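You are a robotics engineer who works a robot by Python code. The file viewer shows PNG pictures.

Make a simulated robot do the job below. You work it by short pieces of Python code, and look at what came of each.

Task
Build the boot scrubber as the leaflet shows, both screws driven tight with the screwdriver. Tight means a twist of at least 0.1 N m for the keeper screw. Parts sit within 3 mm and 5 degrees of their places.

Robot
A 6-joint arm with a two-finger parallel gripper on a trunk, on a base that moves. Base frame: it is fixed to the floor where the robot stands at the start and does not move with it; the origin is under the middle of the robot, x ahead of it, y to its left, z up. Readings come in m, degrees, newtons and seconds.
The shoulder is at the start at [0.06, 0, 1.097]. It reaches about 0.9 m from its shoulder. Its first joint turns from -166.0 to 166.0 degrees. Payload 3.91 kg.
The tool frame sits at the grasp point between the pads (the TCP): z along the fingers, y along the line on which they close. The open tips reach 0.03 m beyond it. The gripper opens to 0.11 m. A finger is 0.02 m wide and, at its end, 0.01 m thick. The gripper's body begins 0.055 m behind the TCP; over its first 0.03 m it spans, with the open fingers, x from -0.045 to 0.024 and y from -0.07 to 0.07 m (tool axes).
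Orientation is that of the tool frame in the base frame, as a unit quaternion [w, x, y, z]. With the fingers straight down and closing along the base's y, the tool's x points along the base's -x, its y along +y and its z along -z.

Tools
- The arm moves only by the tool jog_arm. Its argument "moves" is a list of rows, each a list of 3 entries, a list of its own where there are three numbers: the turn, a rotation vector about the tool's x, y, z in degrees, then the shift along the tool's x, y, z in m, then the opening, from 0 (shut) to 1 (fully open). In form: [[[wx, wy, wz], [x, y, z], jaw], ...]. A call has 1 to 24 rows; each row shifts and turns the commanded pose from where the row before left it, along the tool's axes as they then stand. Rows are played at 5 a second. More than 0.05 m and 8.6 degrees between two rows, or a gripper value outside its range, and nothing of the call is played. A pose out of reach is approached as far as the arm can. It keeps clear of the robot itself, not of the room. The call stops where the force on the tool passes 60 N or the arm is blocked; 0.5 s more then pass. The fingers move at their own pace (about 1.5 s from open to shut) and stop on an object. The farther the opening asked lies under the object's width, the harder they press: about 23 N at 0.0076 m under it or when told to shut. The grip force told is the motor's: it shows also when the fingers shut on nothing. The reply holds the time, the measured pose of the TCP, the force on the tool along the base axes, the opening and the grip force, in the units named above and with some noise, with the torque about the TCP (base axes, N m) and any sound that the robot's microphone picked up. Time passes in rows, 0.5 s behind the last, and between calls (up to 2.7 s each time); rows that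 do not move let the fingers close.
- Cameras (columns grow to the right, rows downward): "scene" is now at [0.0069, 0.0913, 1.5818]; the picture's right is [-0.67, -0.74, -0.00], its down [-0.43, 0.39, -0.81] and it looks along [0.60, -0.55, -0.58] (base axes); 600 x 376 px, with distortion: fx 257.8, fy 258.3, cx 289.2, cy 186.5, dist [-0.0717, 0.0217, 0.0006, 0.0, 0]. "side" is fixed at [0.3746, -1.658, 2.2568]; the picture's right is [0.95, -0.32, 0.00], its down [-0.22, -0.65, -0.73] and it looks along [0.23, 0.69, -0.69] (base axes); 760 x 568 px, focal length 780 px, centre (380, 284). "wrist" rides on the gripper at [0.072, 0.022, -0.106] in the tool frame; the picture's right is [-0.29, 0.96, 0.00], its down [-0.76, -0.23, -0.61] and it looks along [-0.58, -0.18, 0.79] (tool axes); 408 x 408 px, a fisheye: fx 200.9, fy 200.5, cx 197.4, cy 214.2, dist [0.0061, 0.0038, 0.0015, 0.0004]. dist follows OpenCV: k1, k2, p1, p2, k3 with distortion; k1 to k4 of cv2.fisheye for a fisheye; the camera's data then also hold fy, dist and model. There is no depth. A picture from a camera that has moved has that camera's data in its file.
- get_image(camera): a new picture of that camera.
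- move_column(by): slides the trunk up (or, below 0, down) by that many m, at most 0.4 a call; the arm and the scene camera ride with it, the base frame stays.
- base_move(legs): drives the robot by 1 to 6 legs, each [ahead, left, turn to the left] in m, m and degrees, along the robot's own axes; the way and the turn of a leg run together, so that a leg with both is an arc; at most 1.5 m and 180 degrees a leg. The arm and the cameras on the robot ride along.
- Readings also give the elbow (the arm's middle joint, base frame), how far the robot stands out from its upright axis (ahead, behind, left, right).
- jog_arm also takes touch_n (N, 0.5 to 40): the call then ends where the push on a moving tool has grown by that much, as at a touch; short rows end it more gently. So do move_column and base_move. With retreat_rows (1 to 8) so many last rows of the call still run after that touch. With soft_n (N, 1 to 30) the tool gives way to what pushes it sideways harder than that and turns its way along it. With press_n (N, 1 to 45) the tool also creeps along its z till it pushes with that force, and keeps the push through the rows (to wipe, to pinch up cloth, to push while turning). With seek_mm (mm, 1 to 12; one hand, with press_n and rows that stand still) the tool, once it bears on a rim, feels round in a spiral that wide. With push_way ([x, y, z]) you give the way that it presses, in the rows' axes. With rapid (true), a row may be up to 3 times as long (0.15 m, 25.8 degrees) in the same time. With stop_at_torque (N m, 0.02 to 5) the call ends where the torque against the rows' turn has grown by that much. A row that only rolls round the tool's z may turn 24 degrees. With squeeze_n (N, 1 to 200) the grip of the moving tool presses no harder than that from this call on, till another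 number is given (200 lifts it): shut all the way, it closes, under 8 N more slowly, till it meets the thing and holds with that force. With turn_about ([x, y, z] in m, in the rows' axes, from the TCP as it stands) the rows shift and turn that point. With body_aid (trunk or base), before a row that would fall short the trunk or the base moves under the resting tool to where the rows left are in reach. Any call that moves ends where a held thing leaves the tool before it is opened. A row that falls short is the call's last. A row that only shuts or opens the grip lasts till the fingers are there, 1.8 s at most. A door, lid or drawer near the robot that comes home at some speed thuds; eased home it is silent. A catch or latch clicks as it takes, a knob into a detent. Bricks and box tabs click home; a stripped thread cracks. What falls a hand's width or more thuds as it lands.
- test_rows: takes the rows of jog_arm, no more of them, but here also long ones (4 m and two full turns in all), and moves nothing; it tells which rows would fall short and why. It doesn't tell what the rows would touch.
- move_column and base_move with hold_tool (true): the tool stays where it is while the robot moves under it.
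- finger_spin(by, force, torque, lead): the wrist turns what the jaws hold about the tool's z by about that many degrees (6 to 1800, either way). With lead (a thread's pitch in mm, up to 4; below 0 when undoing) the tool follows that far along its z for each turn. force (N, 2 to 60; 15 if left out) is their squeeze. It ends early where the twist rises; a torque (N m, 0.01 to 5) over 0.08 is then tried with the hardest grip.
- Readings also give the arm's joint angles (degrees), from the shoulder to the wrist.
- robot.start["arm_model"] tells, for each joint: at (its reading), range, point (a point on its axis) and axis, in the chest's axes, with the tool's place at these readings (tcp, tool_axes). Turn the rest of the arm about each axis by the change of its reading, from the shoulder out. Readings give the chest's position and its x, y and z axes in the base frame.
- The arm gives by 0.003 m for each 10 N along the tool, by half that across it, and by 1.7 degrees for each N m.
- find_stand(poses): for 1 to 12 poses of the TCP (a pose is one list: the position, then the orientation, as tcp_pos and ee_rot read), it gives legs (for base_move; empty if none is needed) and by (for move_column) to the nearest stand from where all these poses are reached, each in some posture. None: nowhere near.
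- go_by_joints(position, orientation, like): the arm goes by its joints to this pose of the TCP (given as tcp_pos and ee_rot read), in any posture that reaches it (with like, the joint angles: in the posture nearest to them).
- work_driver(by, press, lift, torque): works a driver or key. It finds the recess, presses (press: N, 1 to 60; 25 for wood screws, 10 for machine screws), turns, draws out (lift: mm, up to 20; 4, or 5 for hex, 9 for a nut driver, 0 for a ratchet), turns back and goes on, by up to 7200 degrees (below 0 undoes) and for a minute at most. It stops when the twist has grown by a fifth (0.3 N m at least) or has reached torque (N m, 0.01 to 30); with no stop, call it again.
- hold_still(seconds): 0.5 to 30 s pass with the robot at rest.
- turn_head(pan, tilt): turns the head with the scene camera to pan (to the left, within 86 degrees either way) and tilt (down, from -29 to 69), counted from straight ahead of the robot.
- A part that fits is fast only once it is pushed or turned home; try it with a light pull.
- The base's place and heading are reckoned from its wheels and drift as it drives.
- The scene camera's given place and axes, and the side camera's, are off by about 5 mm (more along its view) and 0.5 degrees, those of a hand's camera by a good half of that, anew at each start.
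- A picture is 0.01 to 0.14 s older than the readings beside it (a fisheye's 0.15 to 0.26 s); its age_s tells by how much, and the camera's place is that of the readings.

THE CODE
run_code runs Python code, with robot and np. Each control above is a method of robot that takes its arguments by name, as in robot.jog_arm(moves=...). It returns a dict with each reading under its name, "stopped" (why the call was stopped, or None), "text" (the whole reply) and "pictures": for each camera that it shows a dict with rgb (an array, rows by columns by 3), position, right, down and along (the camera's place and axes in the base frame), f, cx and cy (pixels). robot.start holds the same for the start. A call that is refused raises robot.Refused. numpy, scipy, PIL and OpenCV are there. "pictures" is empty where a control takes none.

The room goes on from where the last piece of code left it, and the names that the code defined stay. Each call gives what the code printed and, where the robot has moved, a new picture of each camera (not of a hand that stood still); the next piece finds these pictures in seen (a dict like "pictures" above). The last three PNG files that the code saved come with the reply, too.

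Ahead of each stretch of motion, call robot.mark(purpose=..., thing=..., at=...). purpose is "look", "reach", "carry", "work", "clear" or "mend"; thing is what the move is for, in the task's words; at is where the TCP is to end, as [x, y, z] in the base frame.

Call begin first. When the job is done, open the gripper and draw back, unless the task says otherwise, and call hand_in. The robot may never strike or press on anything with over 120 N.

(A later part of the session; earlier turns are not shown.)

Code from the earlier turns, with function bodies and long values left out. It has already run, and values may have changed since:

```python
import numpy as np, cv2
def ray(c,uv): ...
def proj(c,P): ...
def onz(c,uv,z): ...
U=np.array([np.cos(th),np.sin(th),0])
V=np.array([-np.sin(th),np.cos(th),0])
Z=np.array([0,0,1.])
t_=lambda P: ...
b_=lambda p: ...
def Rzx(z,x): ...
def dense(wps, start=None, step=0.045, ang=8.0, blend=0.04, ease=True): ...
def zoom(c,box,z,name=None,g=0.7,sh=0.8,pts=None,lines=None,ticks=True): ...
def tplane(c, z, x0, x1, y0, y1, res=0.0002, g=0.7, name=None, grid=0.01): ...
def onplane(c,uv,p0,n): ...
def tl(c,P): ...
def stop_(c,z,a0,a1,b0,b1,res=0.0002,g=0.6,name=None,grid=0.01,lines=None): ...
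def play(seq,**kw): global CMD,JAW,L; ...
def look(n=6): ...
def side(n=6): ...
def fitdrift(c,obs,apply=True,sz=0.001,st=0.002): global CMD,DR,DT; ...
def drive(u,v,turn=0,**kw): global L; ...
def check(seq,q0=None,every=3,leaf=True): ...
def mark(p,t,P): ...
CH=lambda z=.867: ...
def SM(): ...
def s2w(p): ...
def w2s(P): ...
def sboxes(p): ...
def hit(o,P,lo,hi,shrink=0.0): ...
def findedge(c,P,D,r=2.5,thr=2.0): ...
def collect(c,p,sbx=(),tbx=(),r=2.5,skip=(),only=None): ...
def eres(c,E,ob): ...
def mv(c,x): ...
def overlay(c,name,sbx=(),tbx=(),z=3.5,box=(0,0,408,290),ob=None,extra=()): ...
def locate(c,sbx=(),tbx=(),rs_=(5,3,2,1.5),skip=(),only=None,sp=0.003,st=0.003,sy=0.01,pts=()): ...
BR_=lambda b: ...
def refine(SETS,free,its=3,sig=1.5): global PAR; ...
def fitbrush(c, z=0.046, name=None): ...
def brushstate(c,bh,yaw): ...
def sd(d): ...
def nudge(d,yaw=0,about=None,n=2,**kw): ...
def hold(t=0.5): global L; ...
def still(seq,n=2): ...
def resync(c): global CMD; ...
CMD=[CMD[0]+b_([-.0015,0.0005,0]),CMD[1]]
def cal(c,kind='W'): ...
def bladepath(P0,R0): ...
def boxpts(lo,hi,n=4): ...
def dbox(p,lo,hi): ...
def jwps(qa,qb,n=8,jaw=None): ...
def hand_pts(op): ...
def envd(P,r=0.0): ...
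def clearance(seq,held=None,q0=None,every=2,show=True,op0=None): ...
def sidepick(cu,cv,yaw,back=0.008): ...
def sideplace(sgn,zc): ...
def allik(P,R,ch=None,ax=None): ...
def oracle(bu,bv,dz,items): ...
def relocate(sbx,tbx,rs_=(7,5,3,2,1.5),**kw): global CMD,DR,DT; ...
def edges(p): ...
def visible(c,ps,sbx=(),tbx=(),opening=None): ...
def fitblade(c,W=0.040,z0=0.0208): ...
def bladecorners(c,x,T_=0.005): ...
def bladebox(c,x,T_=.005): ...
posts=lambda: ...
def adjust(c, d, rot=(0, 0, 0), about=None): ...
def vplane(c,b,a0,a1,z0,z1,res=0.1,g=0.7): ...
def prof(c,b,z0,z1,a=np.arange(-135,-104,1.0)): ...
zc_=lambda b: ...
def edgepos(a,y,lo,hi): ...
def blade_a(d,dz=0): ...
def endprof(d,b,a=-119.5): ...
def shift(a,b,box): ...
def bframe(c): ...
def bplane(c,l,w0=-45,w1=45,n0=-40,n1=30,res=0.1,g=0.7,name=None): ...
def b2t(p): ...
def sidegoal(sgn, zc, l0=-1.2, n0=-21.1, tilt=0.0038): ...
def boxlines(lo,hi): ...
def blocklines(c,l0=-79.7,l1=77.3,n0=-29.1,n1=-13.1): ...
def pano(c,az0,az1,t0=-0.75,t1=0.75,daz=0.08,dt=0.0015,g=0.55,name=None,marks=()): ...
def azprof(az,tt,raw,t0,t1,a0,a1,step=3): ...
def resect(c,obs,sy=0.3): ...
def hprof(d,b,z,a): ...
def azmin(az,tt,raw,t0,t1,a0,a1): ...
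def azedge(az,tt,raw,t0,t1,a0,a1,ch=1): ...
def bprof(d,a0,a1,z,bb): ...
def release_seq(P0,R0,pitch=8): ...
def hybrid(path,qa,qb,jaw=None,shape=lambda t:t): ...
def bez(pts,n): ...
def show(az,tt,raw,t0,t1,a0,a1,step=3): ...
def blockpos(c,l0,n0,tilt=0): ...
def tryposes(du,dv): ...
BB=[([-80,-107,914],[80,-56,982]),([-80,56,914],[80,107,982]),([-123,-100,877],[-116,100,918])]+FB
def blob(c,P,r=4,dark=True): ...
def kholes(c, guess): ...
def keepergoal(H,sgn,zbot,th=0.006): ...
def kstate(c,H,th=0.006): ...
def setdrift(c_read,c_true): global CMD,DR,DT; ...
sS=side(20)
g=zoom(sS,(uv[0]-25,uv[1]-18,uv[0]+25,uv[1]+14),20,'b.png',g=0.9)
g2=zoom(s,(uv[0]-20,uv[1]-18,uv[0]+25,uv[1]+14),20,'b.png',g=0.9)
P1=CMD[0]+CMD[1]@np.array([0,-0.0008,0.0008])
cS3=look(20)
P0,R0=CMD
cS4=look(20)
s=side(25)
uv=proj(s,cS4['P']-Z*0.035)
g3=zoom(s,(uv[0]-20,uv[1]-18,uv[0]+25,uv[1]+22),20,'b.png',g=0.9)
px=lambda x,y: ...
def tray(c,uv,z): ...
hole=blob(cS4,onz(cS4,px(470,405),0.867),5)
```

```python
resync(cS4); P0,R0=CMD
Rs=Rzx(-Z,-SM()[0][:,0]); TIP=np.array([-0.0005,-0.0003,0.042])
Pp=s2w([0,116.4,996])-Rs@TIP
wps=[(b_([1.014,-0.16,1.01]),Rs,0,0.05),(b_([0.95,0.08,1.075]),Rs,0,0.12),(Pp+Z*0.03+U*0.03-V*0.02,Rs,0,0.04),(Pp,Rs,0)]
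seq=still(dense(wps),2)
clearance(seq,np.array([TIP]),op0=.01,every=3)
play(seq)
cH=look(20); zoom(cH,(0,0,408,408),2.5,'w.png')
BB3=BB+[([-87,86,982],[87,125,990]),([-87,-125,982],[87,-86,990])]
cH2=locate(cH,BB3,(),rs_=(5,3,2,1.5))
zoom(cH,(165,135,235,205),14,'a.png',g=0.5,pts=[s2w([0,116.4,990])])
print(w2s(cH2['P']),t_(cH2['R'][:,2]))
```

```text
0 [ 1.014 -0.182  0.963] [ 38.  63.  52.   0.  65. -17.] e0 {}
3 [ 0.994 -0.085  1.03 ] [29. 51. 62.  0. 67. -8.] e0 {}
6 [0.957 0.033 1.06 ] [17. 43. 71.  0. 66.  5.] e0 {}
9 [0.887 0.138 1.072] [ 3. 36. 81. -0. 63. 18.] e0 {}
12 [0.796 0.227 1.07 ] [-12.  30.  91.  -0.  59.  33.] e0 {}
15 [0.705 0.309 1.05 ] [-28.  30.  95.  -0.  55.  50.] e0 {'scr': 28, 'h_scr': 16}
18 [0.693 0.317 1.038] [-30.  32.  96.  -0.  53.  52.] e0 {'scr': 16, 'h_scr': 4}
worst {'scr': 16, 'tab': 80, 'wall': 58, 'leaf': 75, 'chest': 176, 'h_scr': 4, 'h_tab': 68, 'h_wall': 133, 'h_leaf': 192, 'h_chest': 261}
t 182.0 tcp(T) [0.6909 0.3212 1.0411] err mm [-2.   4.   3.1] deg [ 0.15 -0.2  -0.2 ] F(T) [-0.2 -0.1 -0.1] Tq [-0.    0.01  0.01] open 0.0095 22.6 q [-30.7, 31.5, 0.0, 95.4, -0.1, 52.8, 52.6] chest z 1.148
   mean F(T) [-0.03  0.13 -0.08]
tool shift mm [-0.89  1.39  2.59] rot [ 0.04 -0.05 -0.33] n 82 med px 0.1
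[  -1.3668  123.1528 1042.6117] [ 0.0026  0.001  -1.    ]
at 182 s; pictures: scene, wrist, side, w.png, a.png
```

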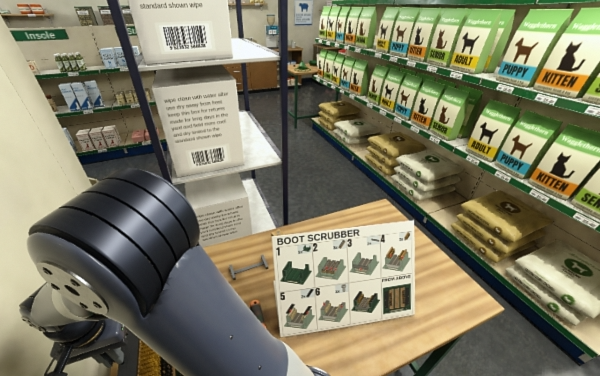

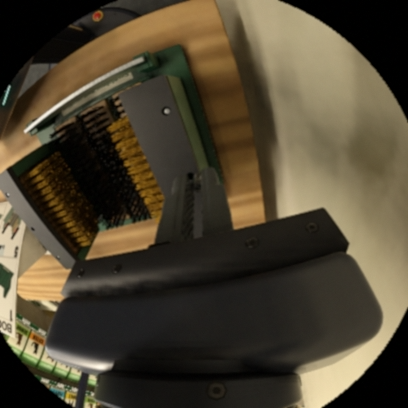

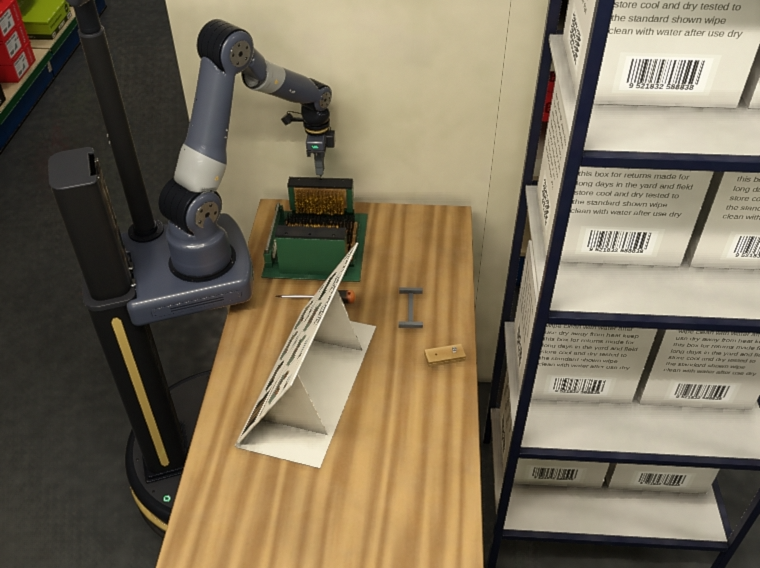

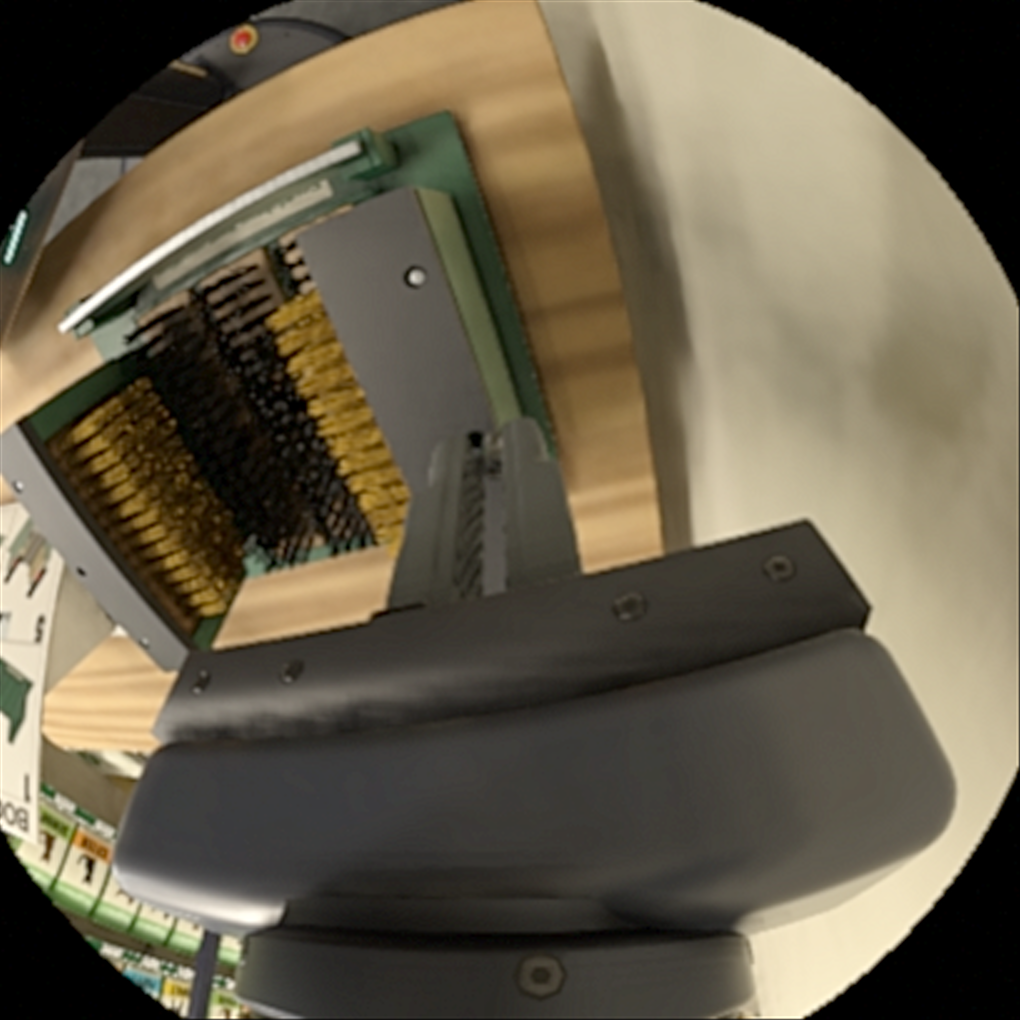

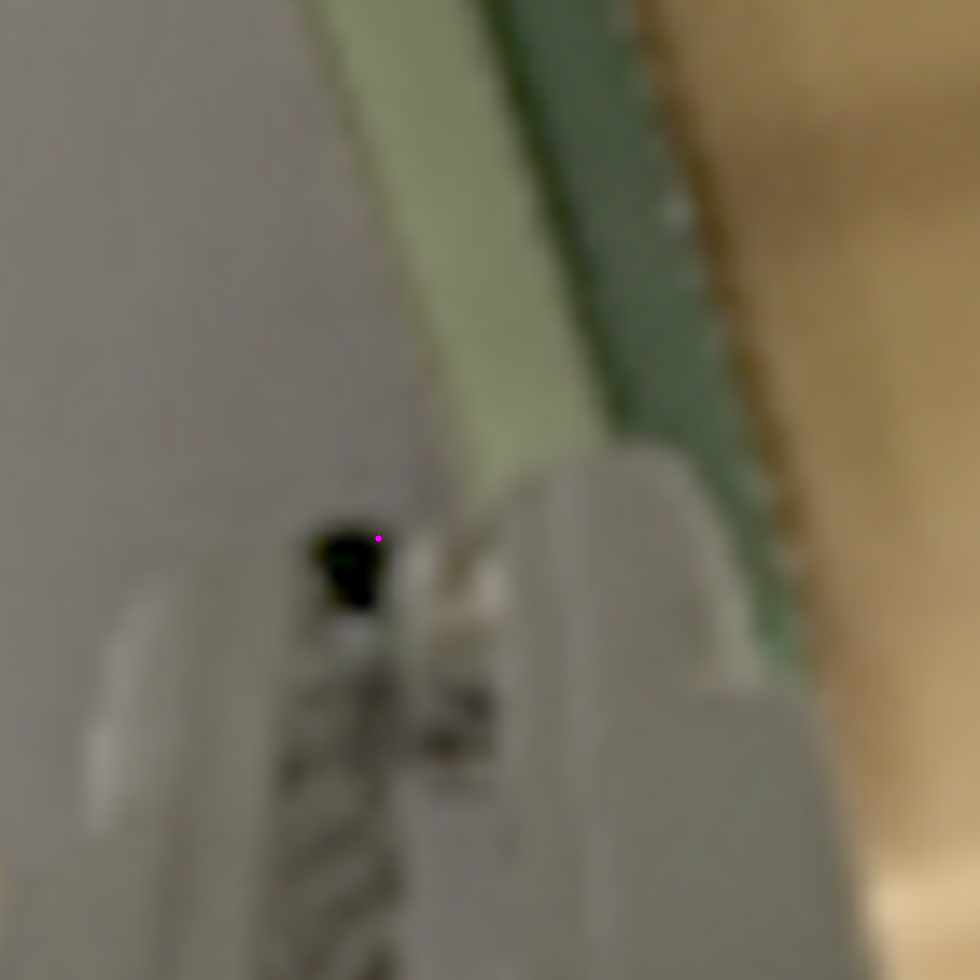

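```python
print('hole px model',(proj(cH2,s2w([0,116.4,990]))-[165,135])*14,'pin model',proj(cH2,s2w([-59.7,116.4,990])))
f=stop_(cH2,0.990,-0.095,0.02,0.08,0.135,0.0001,name='b.png',g=0.55)
sH=side(25); uv=proj(sH,s2w([0,118,1003])); g=zoom(sH,(uv[0]-20,uv[1]-20,uv[0]+20,uv[1]+20),24,'c.png',g=0.9,pts=[s2w([0,116.4,990])])
print('hole in tool frame',(tl(cH2,s2w([0,116.4,990]))*1e3).round(2))
```

```text
hole px model [361.9193 537.5341] pin model [167.1407 109.3884]
hole in tool frame [-1.27 -6.8  52.61]
at 182 s; pictures: b.png, c.png
```

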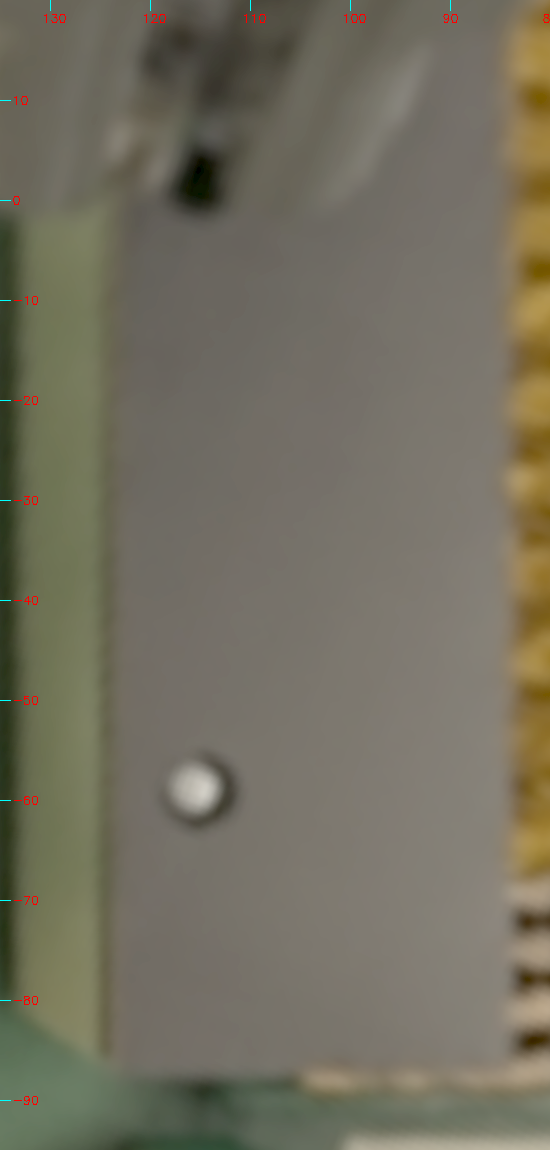

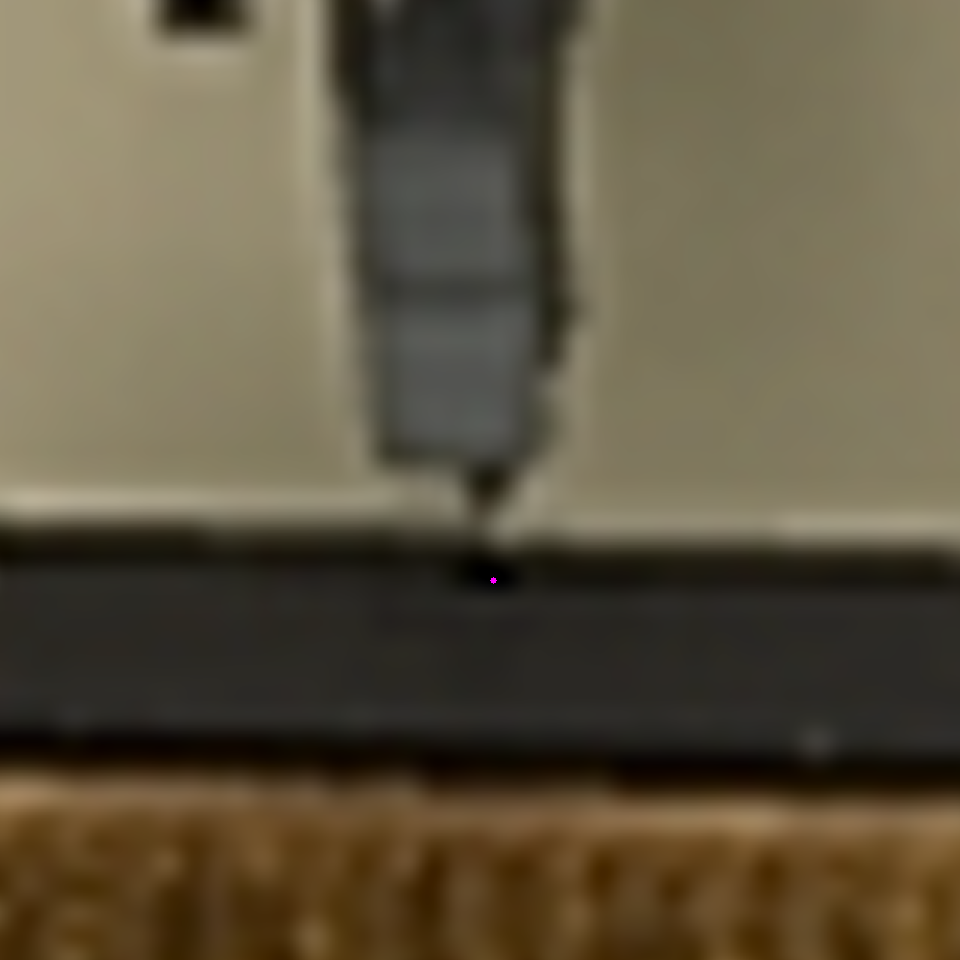

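```python
bn=SM()[0][:,1]
for nm,p,b in [('tip',(480,520),122.6),('shank',(484,485),122.6),('hole',(487,575),116.4),('finger tip centre',(455,462),122.9-15)]:
    print(nm,w2s(onplane(sH,np.array(g(*p)),s2w([0,b,0]),bn)).round(2))
aa=np.arange(-15,15,.1)
for z in (1002,1000,998,996,994): 
    o=hprof(sH,122.6,[z],aa)[:,1]; w=np.maximum(np.median(o[abs(aa)>7])-o,0)*(abs(aa)<7); print(z,(aa*w).sum()/w.sum(),w.sum()*.1)
o=hprof(sH,116.4,[990,991],aa)[:,1]; w=np.maximum(np.median(o[abs(aa)>7])-o,0)*(abs(aa)<7); print('hole',(aa*w).sum()/w.sum())
o=hprof(sH,108,[1013,1015,1017,1019],aa)[:,2]; print(edgepos(aa,o,-15,-6),edgepos(aa,o,4,13)); print(o[::10].round(0))
uvf=blob(cH,s2w([-59.7,116.4,990])+sd((0,0,0)),5,dark=False); print(uvf)
for z in (0.047,0.049,0.051): print(z,'front pin',tray(cH,uvf,z).round(2),'hole near edge',tray(cH,px(350,525),z).round(2),'hole far edge',tray(cH,px(360,612),z).round(2))
```

```text
tip [ -2.04 122.6  993.53]
shank [ -1.29 122.6  998.43]
hole [ -0.68 116.4  990.44]
finger tip centre [  -2.01  107.9  1012.21]
1002 -0.9899800459652256 488.8124325328649
1000 -1.2060438793965866 479.70261327957854
998 -1.4168014534263034 413.88957143334824
996 -1.7317044268333017 300.46559650044804
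994 -2.942405623166889 126.45689249778725
hole -0.70193096984943
-11.15 9.09
[91. 89. 88. 82. 72. 62. 60. 61. 62. 63. 65. 66. 66. 66. 66. 65. 65. 64. 63. 63. 62. 61. 64. 69. 75. 80. 85. 90. 89. 88.]
[166.361  110.8589]
0.047 front pin [58.   -7.22 47.  ] hole near edge [ 2.31 -6.29 47.  ] hole far edge [-3.59 -7.54 47.  ]
0.049 front pin [57.82 -7.58 49.  ] hole near edge [ 1.41 -6.63 49.  ] hole far edge [-4.56 -7.9  49.  ]
0.051 front pin [57.65 -7.94 51.  ] hole near edge [ 0.52 -6.98 51.  ] hole far edge [-5.53 -8.26 51.  ]
at 182 s; pictures: none, as the robot has not moved
```

```python
P1,R1=adjust(cH2,(1.3,-7.5,0))
seq=[((CMD[0]+P1)/2,R1,0),(P1,R1,0),(P1+sd((0,0,-1)),R1,0)]+[(P1+sd((0,0,-d)),R1,0) for d in (3,6,9,12,15,18,20.5)]
play(seq,touch_n=3)
cH3=look(20); zoom(cH3,(165,135,235,205),14,'a.png',g=0.5)
sH=side(25); uv=proj(sH,s2w([0,118,1003])); g=zoom(sH,(uv[0]-20,uv[1]-20,uv[0]+20,uv[1]+20),24,'c.png',g=0.9)
```

```text
t 183.8 tcp(T) [0.6929 0.3127 1.0364] err mm [-1.3  3.   0. ] deg [ 0.02 -0.11 -0.09] F(T) [ 0.9  0.9 -0.1] Tq [-0.01 -0.04 -0.05] open 0.0095 22.5 q [-29.7, 31.4, 0.0, 96.8, -0.2, 51.6, 51.6] chest z 1.148
   >> ["stopped in row 6: the force on the tool changed by as much as was asked; the commanded pose now lies on the row's line, as far along as the tool got"]
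at 184 s; pictures: scene, wrist, side, a.png, c.png
```

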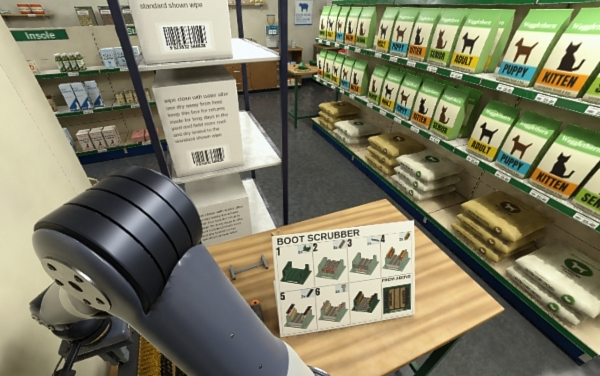

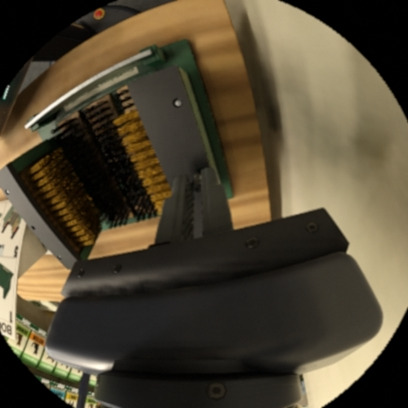

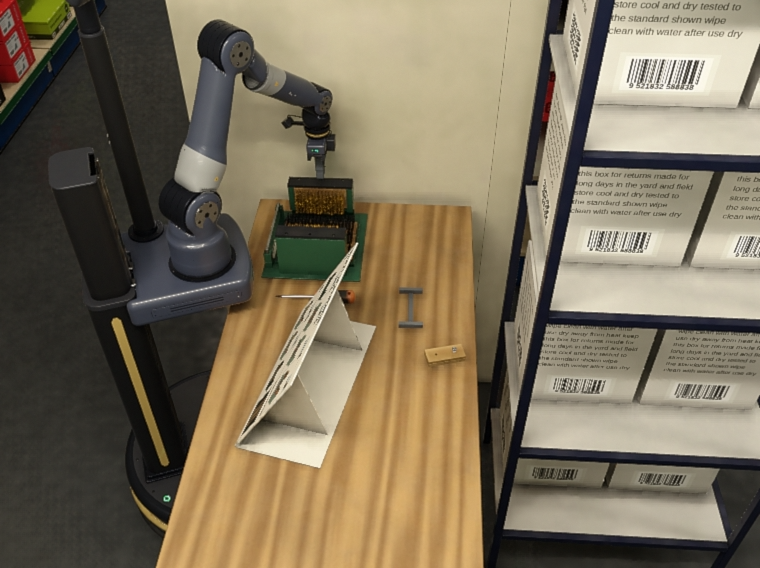

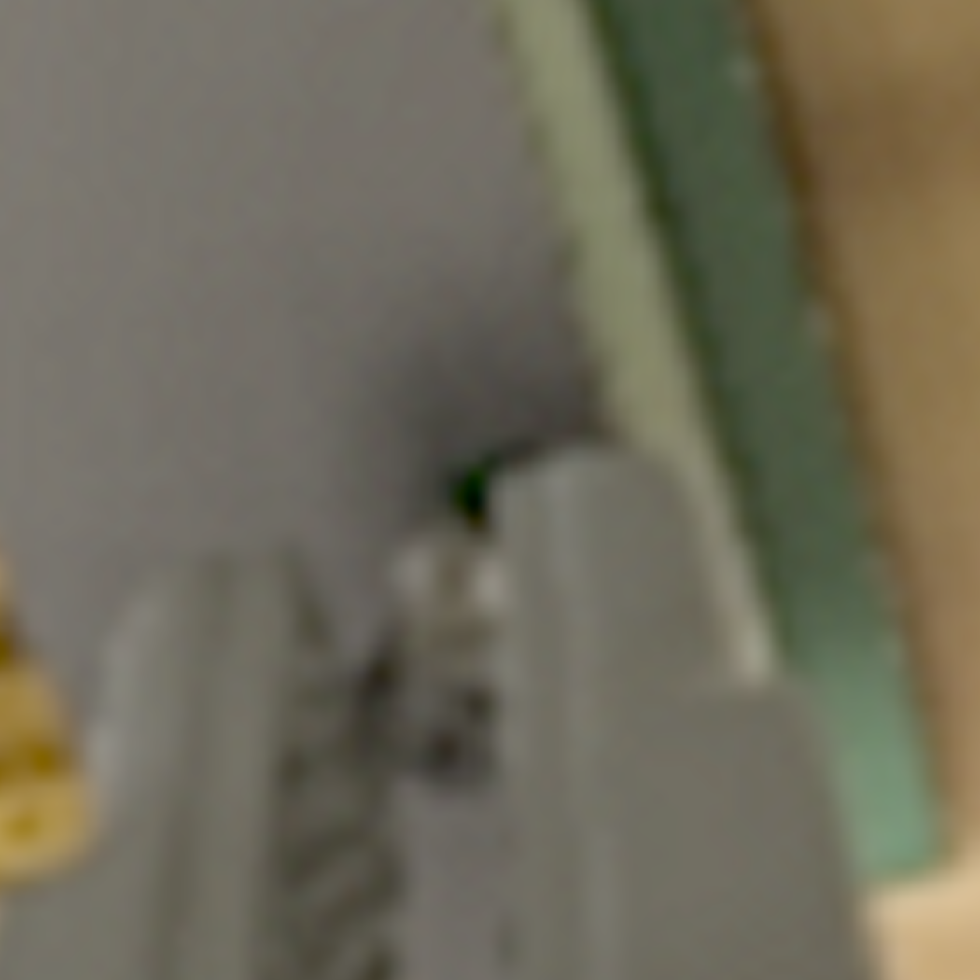

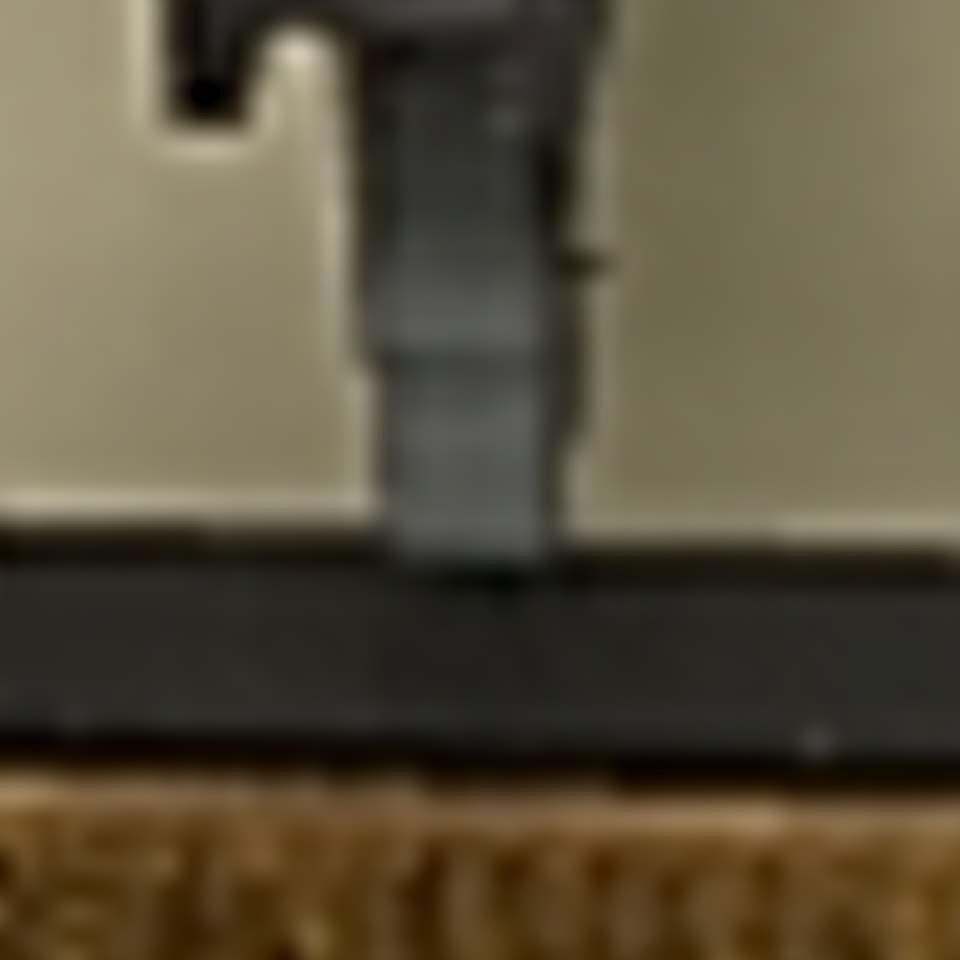

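```python
cH4=locate(cH3,BB3,(),rs_=(5,3,2,1.5))
print(w2s(cH4['P']),'hole in tool',(tl(cH4,s2w([0,116.4,990]))*1e3).round(2),'pin',(tl(cH4,s2w([-59.7,116.4,990]))*1e3).round(2))
uvf=blob(cH4,s2w([-59.7,116.4,990]),5,dark=False); print(uvf)
for z in (0.043,0.045,0.047,0.049): print(z,'front pin',tray(cH3,uvf,z).round(2),'hole left edge',tray(cH3,px(448,495),z).round(2),'shank end',tray(cH3,px(450,528),z).round(2))
f=tplane(cH3,0.046,-0.02,0.095,-0.035,0.02,res=0.0001,name='a.png',grid=0.005,g=0.55)
f=tplane(cH,0.051,-0.02,0.095,-0.045,0.01,res=0.0001,name='b.png',grid=0.005,g=0.55)
```

```text
tool shift mm [1.77 0.14 0.8 ] rot [ 0.05 -0.17 -0.34] n 77 med px 0.13
[   1.9599  112.4701 1037.6036] hole in tool [ 2.18  3.92 47.6 ] pin [61.88  3.53 47.35]
[177.4581 102.8111]
0.043 front pin [61.48  3.14 43.  ] hole left edge [ 4.28  0.52 43.  ] shank end [ 2.16  0.01 43.  ]
0.045 front pin [61.34  2.91 45.  ] hole left edge [ 3.39  0.26 45.  ] shank end [ 1.24 -0.26 45.  ]
0.047 front pin [61.21  2.68 47.  ] hole left edge [ 2.5 -0.  47. ] shank end [ 0.32 -0.53 47.  ]
0.049 front pin [61.07  2.45 49.  ] hole left edge [ 1.6  -0.27 49.  ] shank end [-0.6  -0.81 49.  ]
at 184 s; pictures: a.png, b.png
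```

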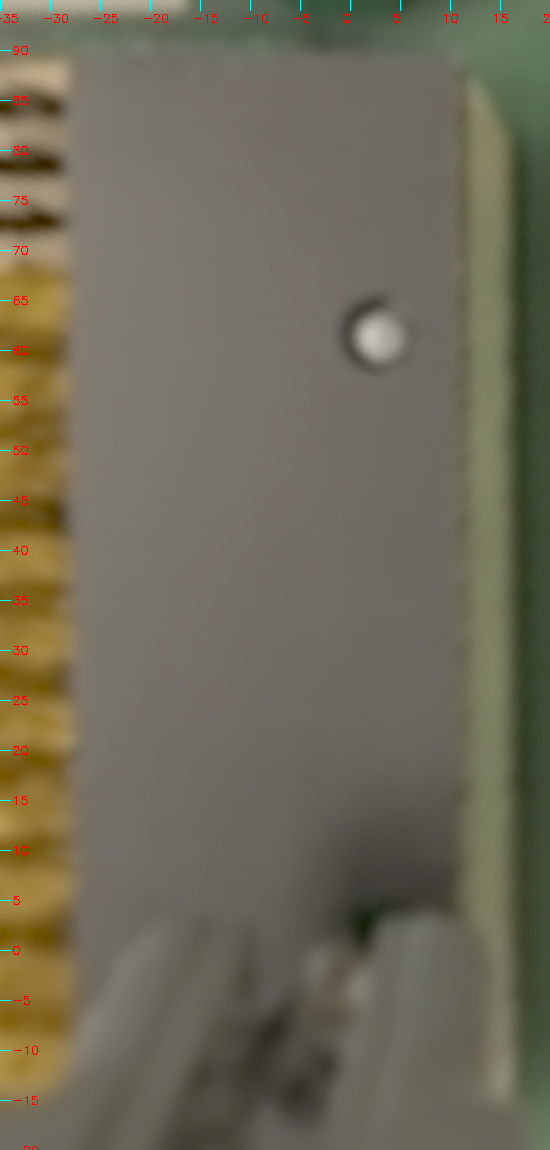

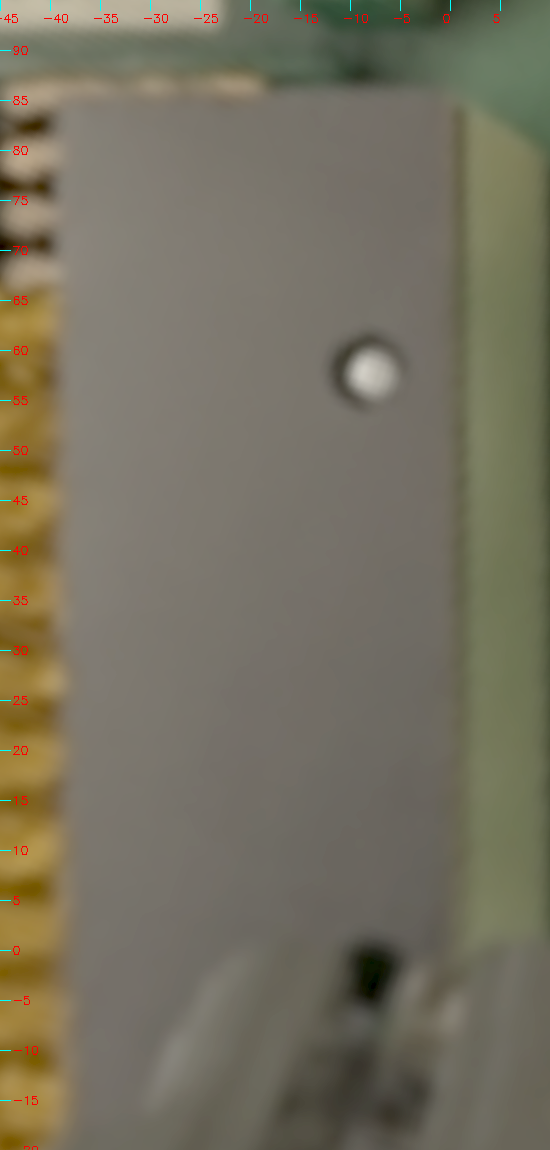

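```python
P1,R1=adjust(cH4,(-2.0,3.2,1.5))
play(still([(CMD[0]+Z*0.0015,R1,0),(P1,R1,0)],2))
cH5=look(20); zoom(cH5,(165,135,235,205),14,'a.png',g=0.5)
uvf=blob(cH5,cH5['P']+cH5['R']@np.array([.0595,0,.046]),5,dark=False)
for z in (0.045,0.047): print(z,'front pin',tray(cH5,uvf,z).round(2))
f=tplane(cH5,0.046,-0.02,0.095,-0.035,0.02,res=0.0001,name='b.png',grid=0.005,g=0.55)
```

```text
t 184.7 tcp(T) [0.6913 0.3157 1.0378] err mm [-0.9  2.8 -0.1] deg [ 0.02 -0.11 -0.09] F(T) [0.1 0.7 0.3] Tq [-0.02 -0.02 -0.01] open 0.0095 23.1 q [-30.2, 31.3, 0.0, 96.6, -0.2, 51.9, 52.1] chest z 1.148
   mean F(T) [-0.17 -0.04 -0.15]
0.045 front pin [59.33  0.44 45.  ]
0.047 front pin [59.17  0.17 47.  ]
at 185 s; pictures: scene, wrist, side, a.png, b.png
```

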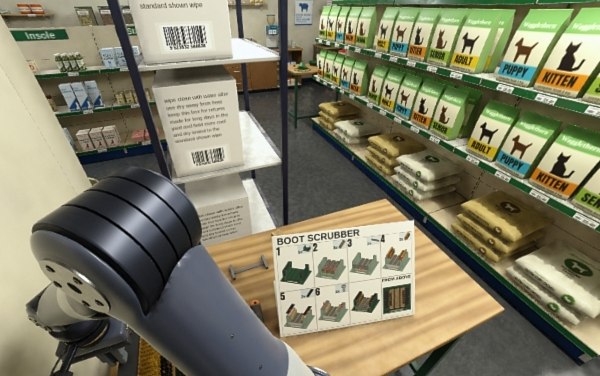

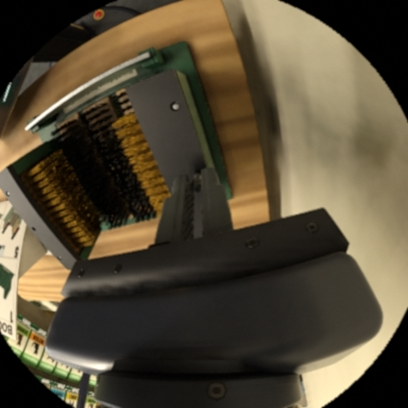

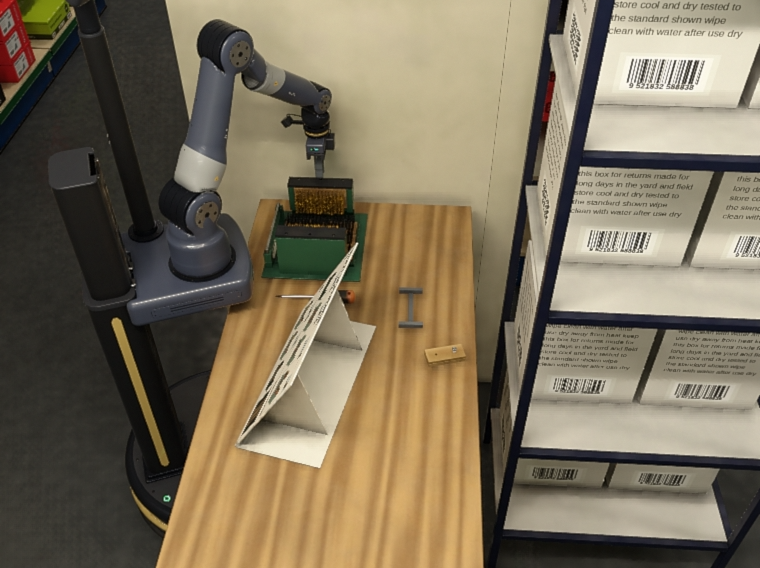

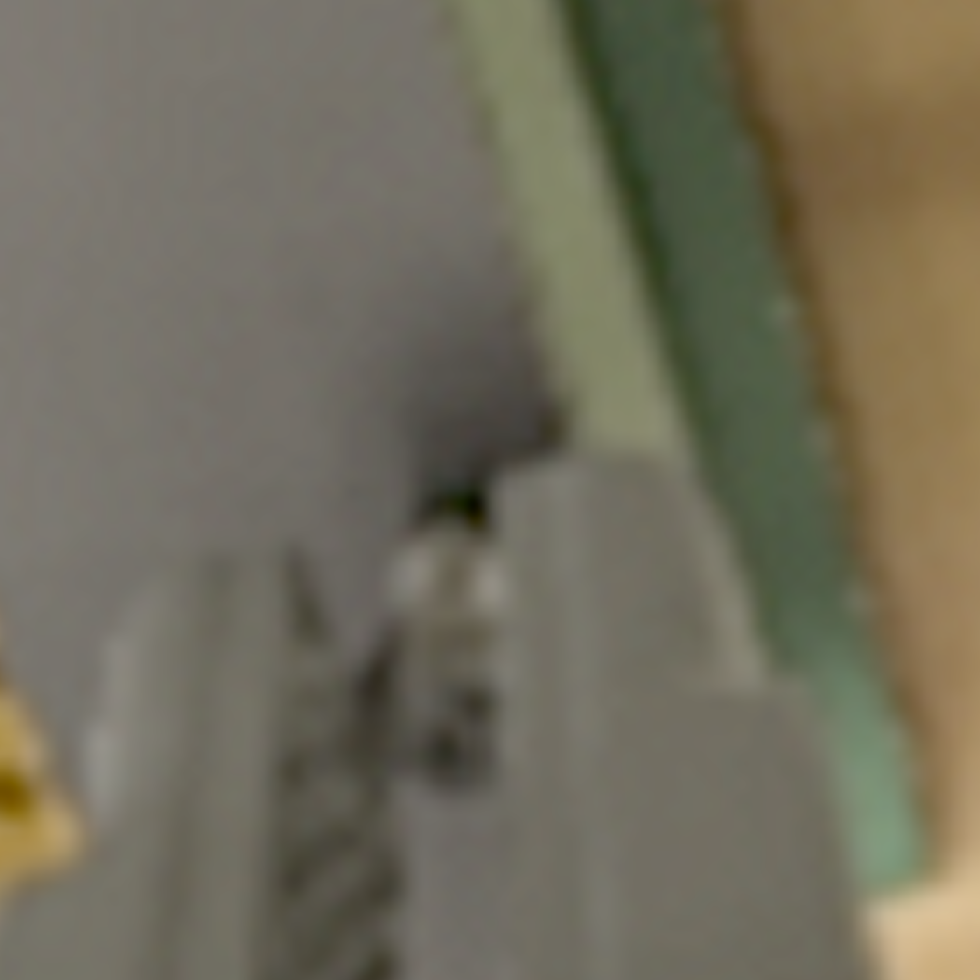

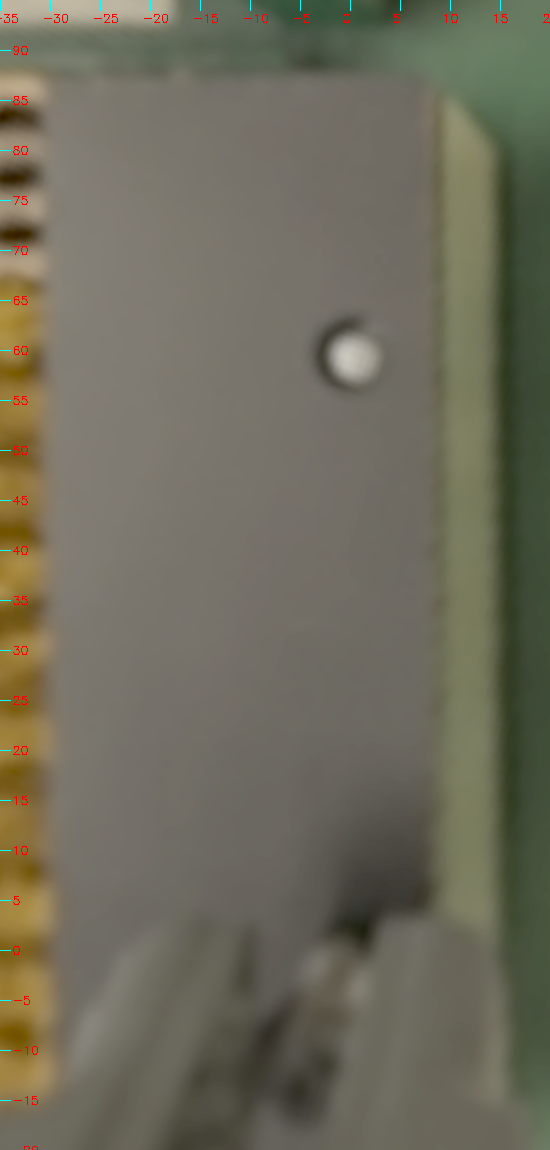

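```python
P1,R1=CMD[0]+sd((-0.6,0.8,0)),CMD[1]
seq=[(P1,R1,0)]+[(P1+sd((0,0,-d)),R1,0) for d in (1.5,3.5,6,9,12,15,17.5)]
play(seq,touch_n=4)
cH6=look(20); zoom(cH6,(165,135,235,205),14,'a.png',g=0.5)
uvf=blob(cH6,cH6['P']+cH6['R']@np.array([.0595,0,cH6['P'][2]-0.991]),6,dark=False)
for z in (cH6['P'][2]-0.991,): print(z,'front pin',tray(cH6,uvf,z).round(2))
```

```text
t 186.8 tcp(T) [0.6908 0.3147 1.0258] err mm [-0.8  1.   0. ] deg [ 0.15 -0.2  -0.09] F(T) [-0.3 -0.4 -0.2] Tq [ 0.02  0.01 -0.01] open 0.0095 23.2 q [-30.4, 32.7, 0.0, 97.1, -0.1, 50.0, 52.2] chest z 1.148
   >> ["stopped in row 8: the force on the tool changed by as much as was asked; the commanded pose now lies on the row's line, as far along as the tool got"]
0.03431639595697489 front pin [58.49 -0.94 34.32]
at 187 s; pictures: scene, wrist, side, a.png
```

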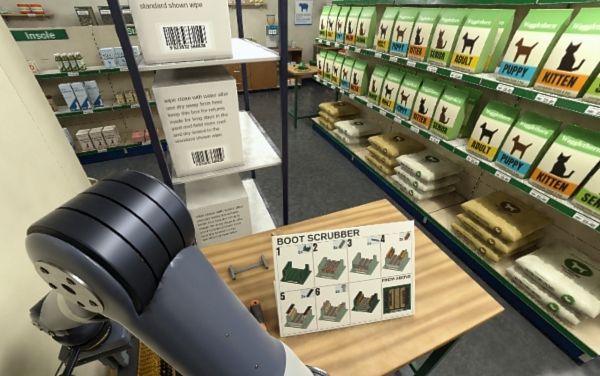

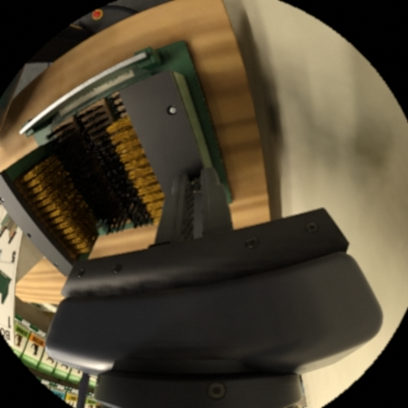

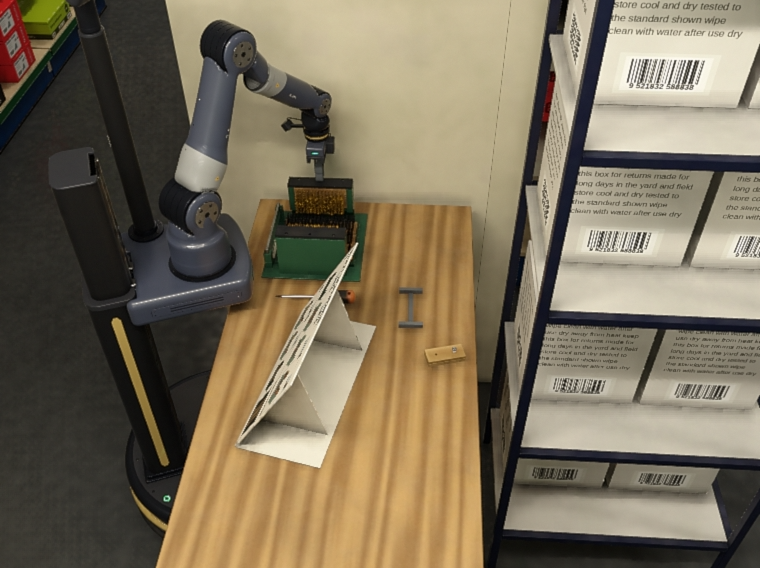

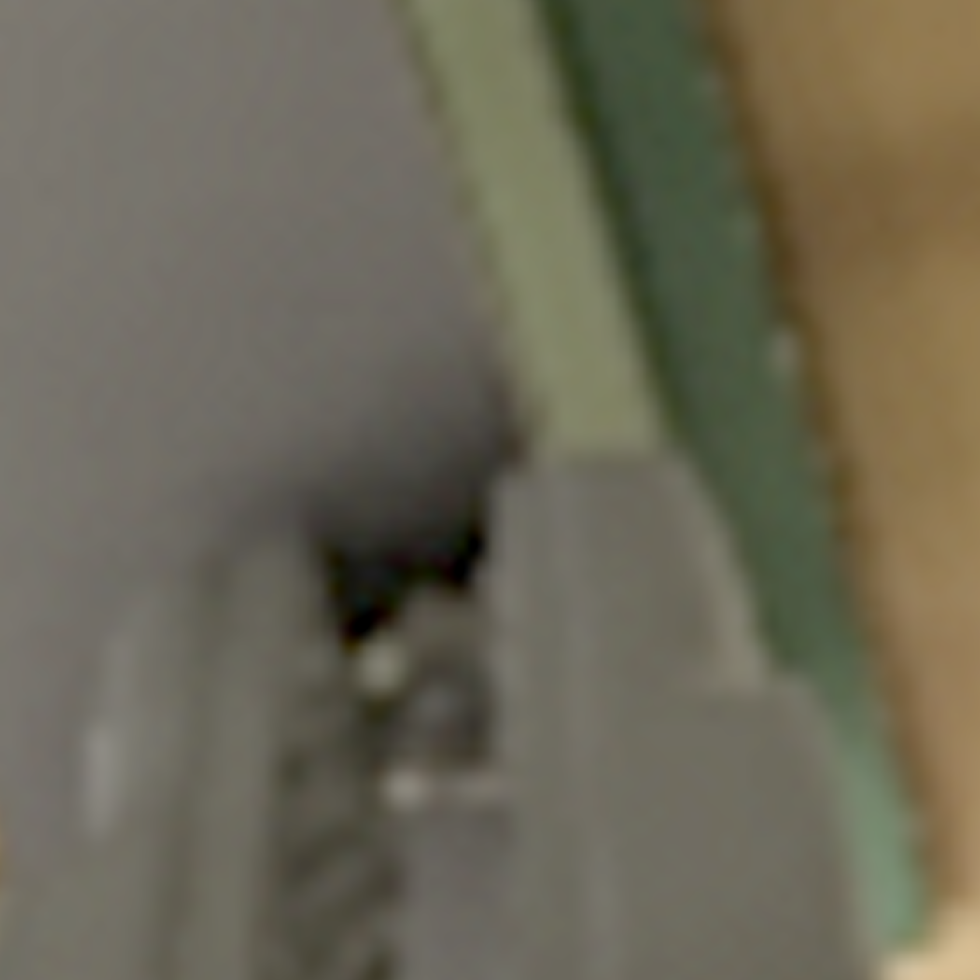

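```python
cH6t=locate(cH6,BB3,(),rs_=(5,3,2,1.5)); print(w2s(cH6t['P']))
setdrift(cH6,cH6t); resync(cH6t)
P0,R0=CMD
mark('clear','screw',P0+Z*0.025)
play(still([(P0,R0,0.2),(P0+Z*0.006,R0,0.22),(P0+Z*0.025,R0,0.22)],1))
cH7=look(20); zoom(cH7,(165,135,235,205),14,'a.png',g=0.5)
sH=side(25); uv=proj(sH,s2w([0,118,1003])); g=zoom(sH,(uv[0]-20,uv[1]-20,uv[0]+20,uv[1]+20),24,'c.png',g=0.9,pts=[s2w([0,116.4,990])])
```

```text
tool shift mm [0.67 0.23 1.86] rot [ 0.03 -0.09 -0.27] n 79 med px 0.1
[  -0.9882  116.5079 1027.1807]
drift yaw -0.27
t 188.4 tcp(T) [0.6898 0.3143 1.0522] err mm [-2.7 -2.7  0. ] deg [-0.02  0.08  0.01] F(T) [-0.4 -0.4  0.6] Tq [-0.01 -0.02 -0.04] open 0.0248 0.1 q [-30.3, 29.7, 0.0, 96.0, -0.2, 54.1, 52.2] chest z 1.148
at 188 s; pictures: scene, wrist, side, a.png, c.png
```

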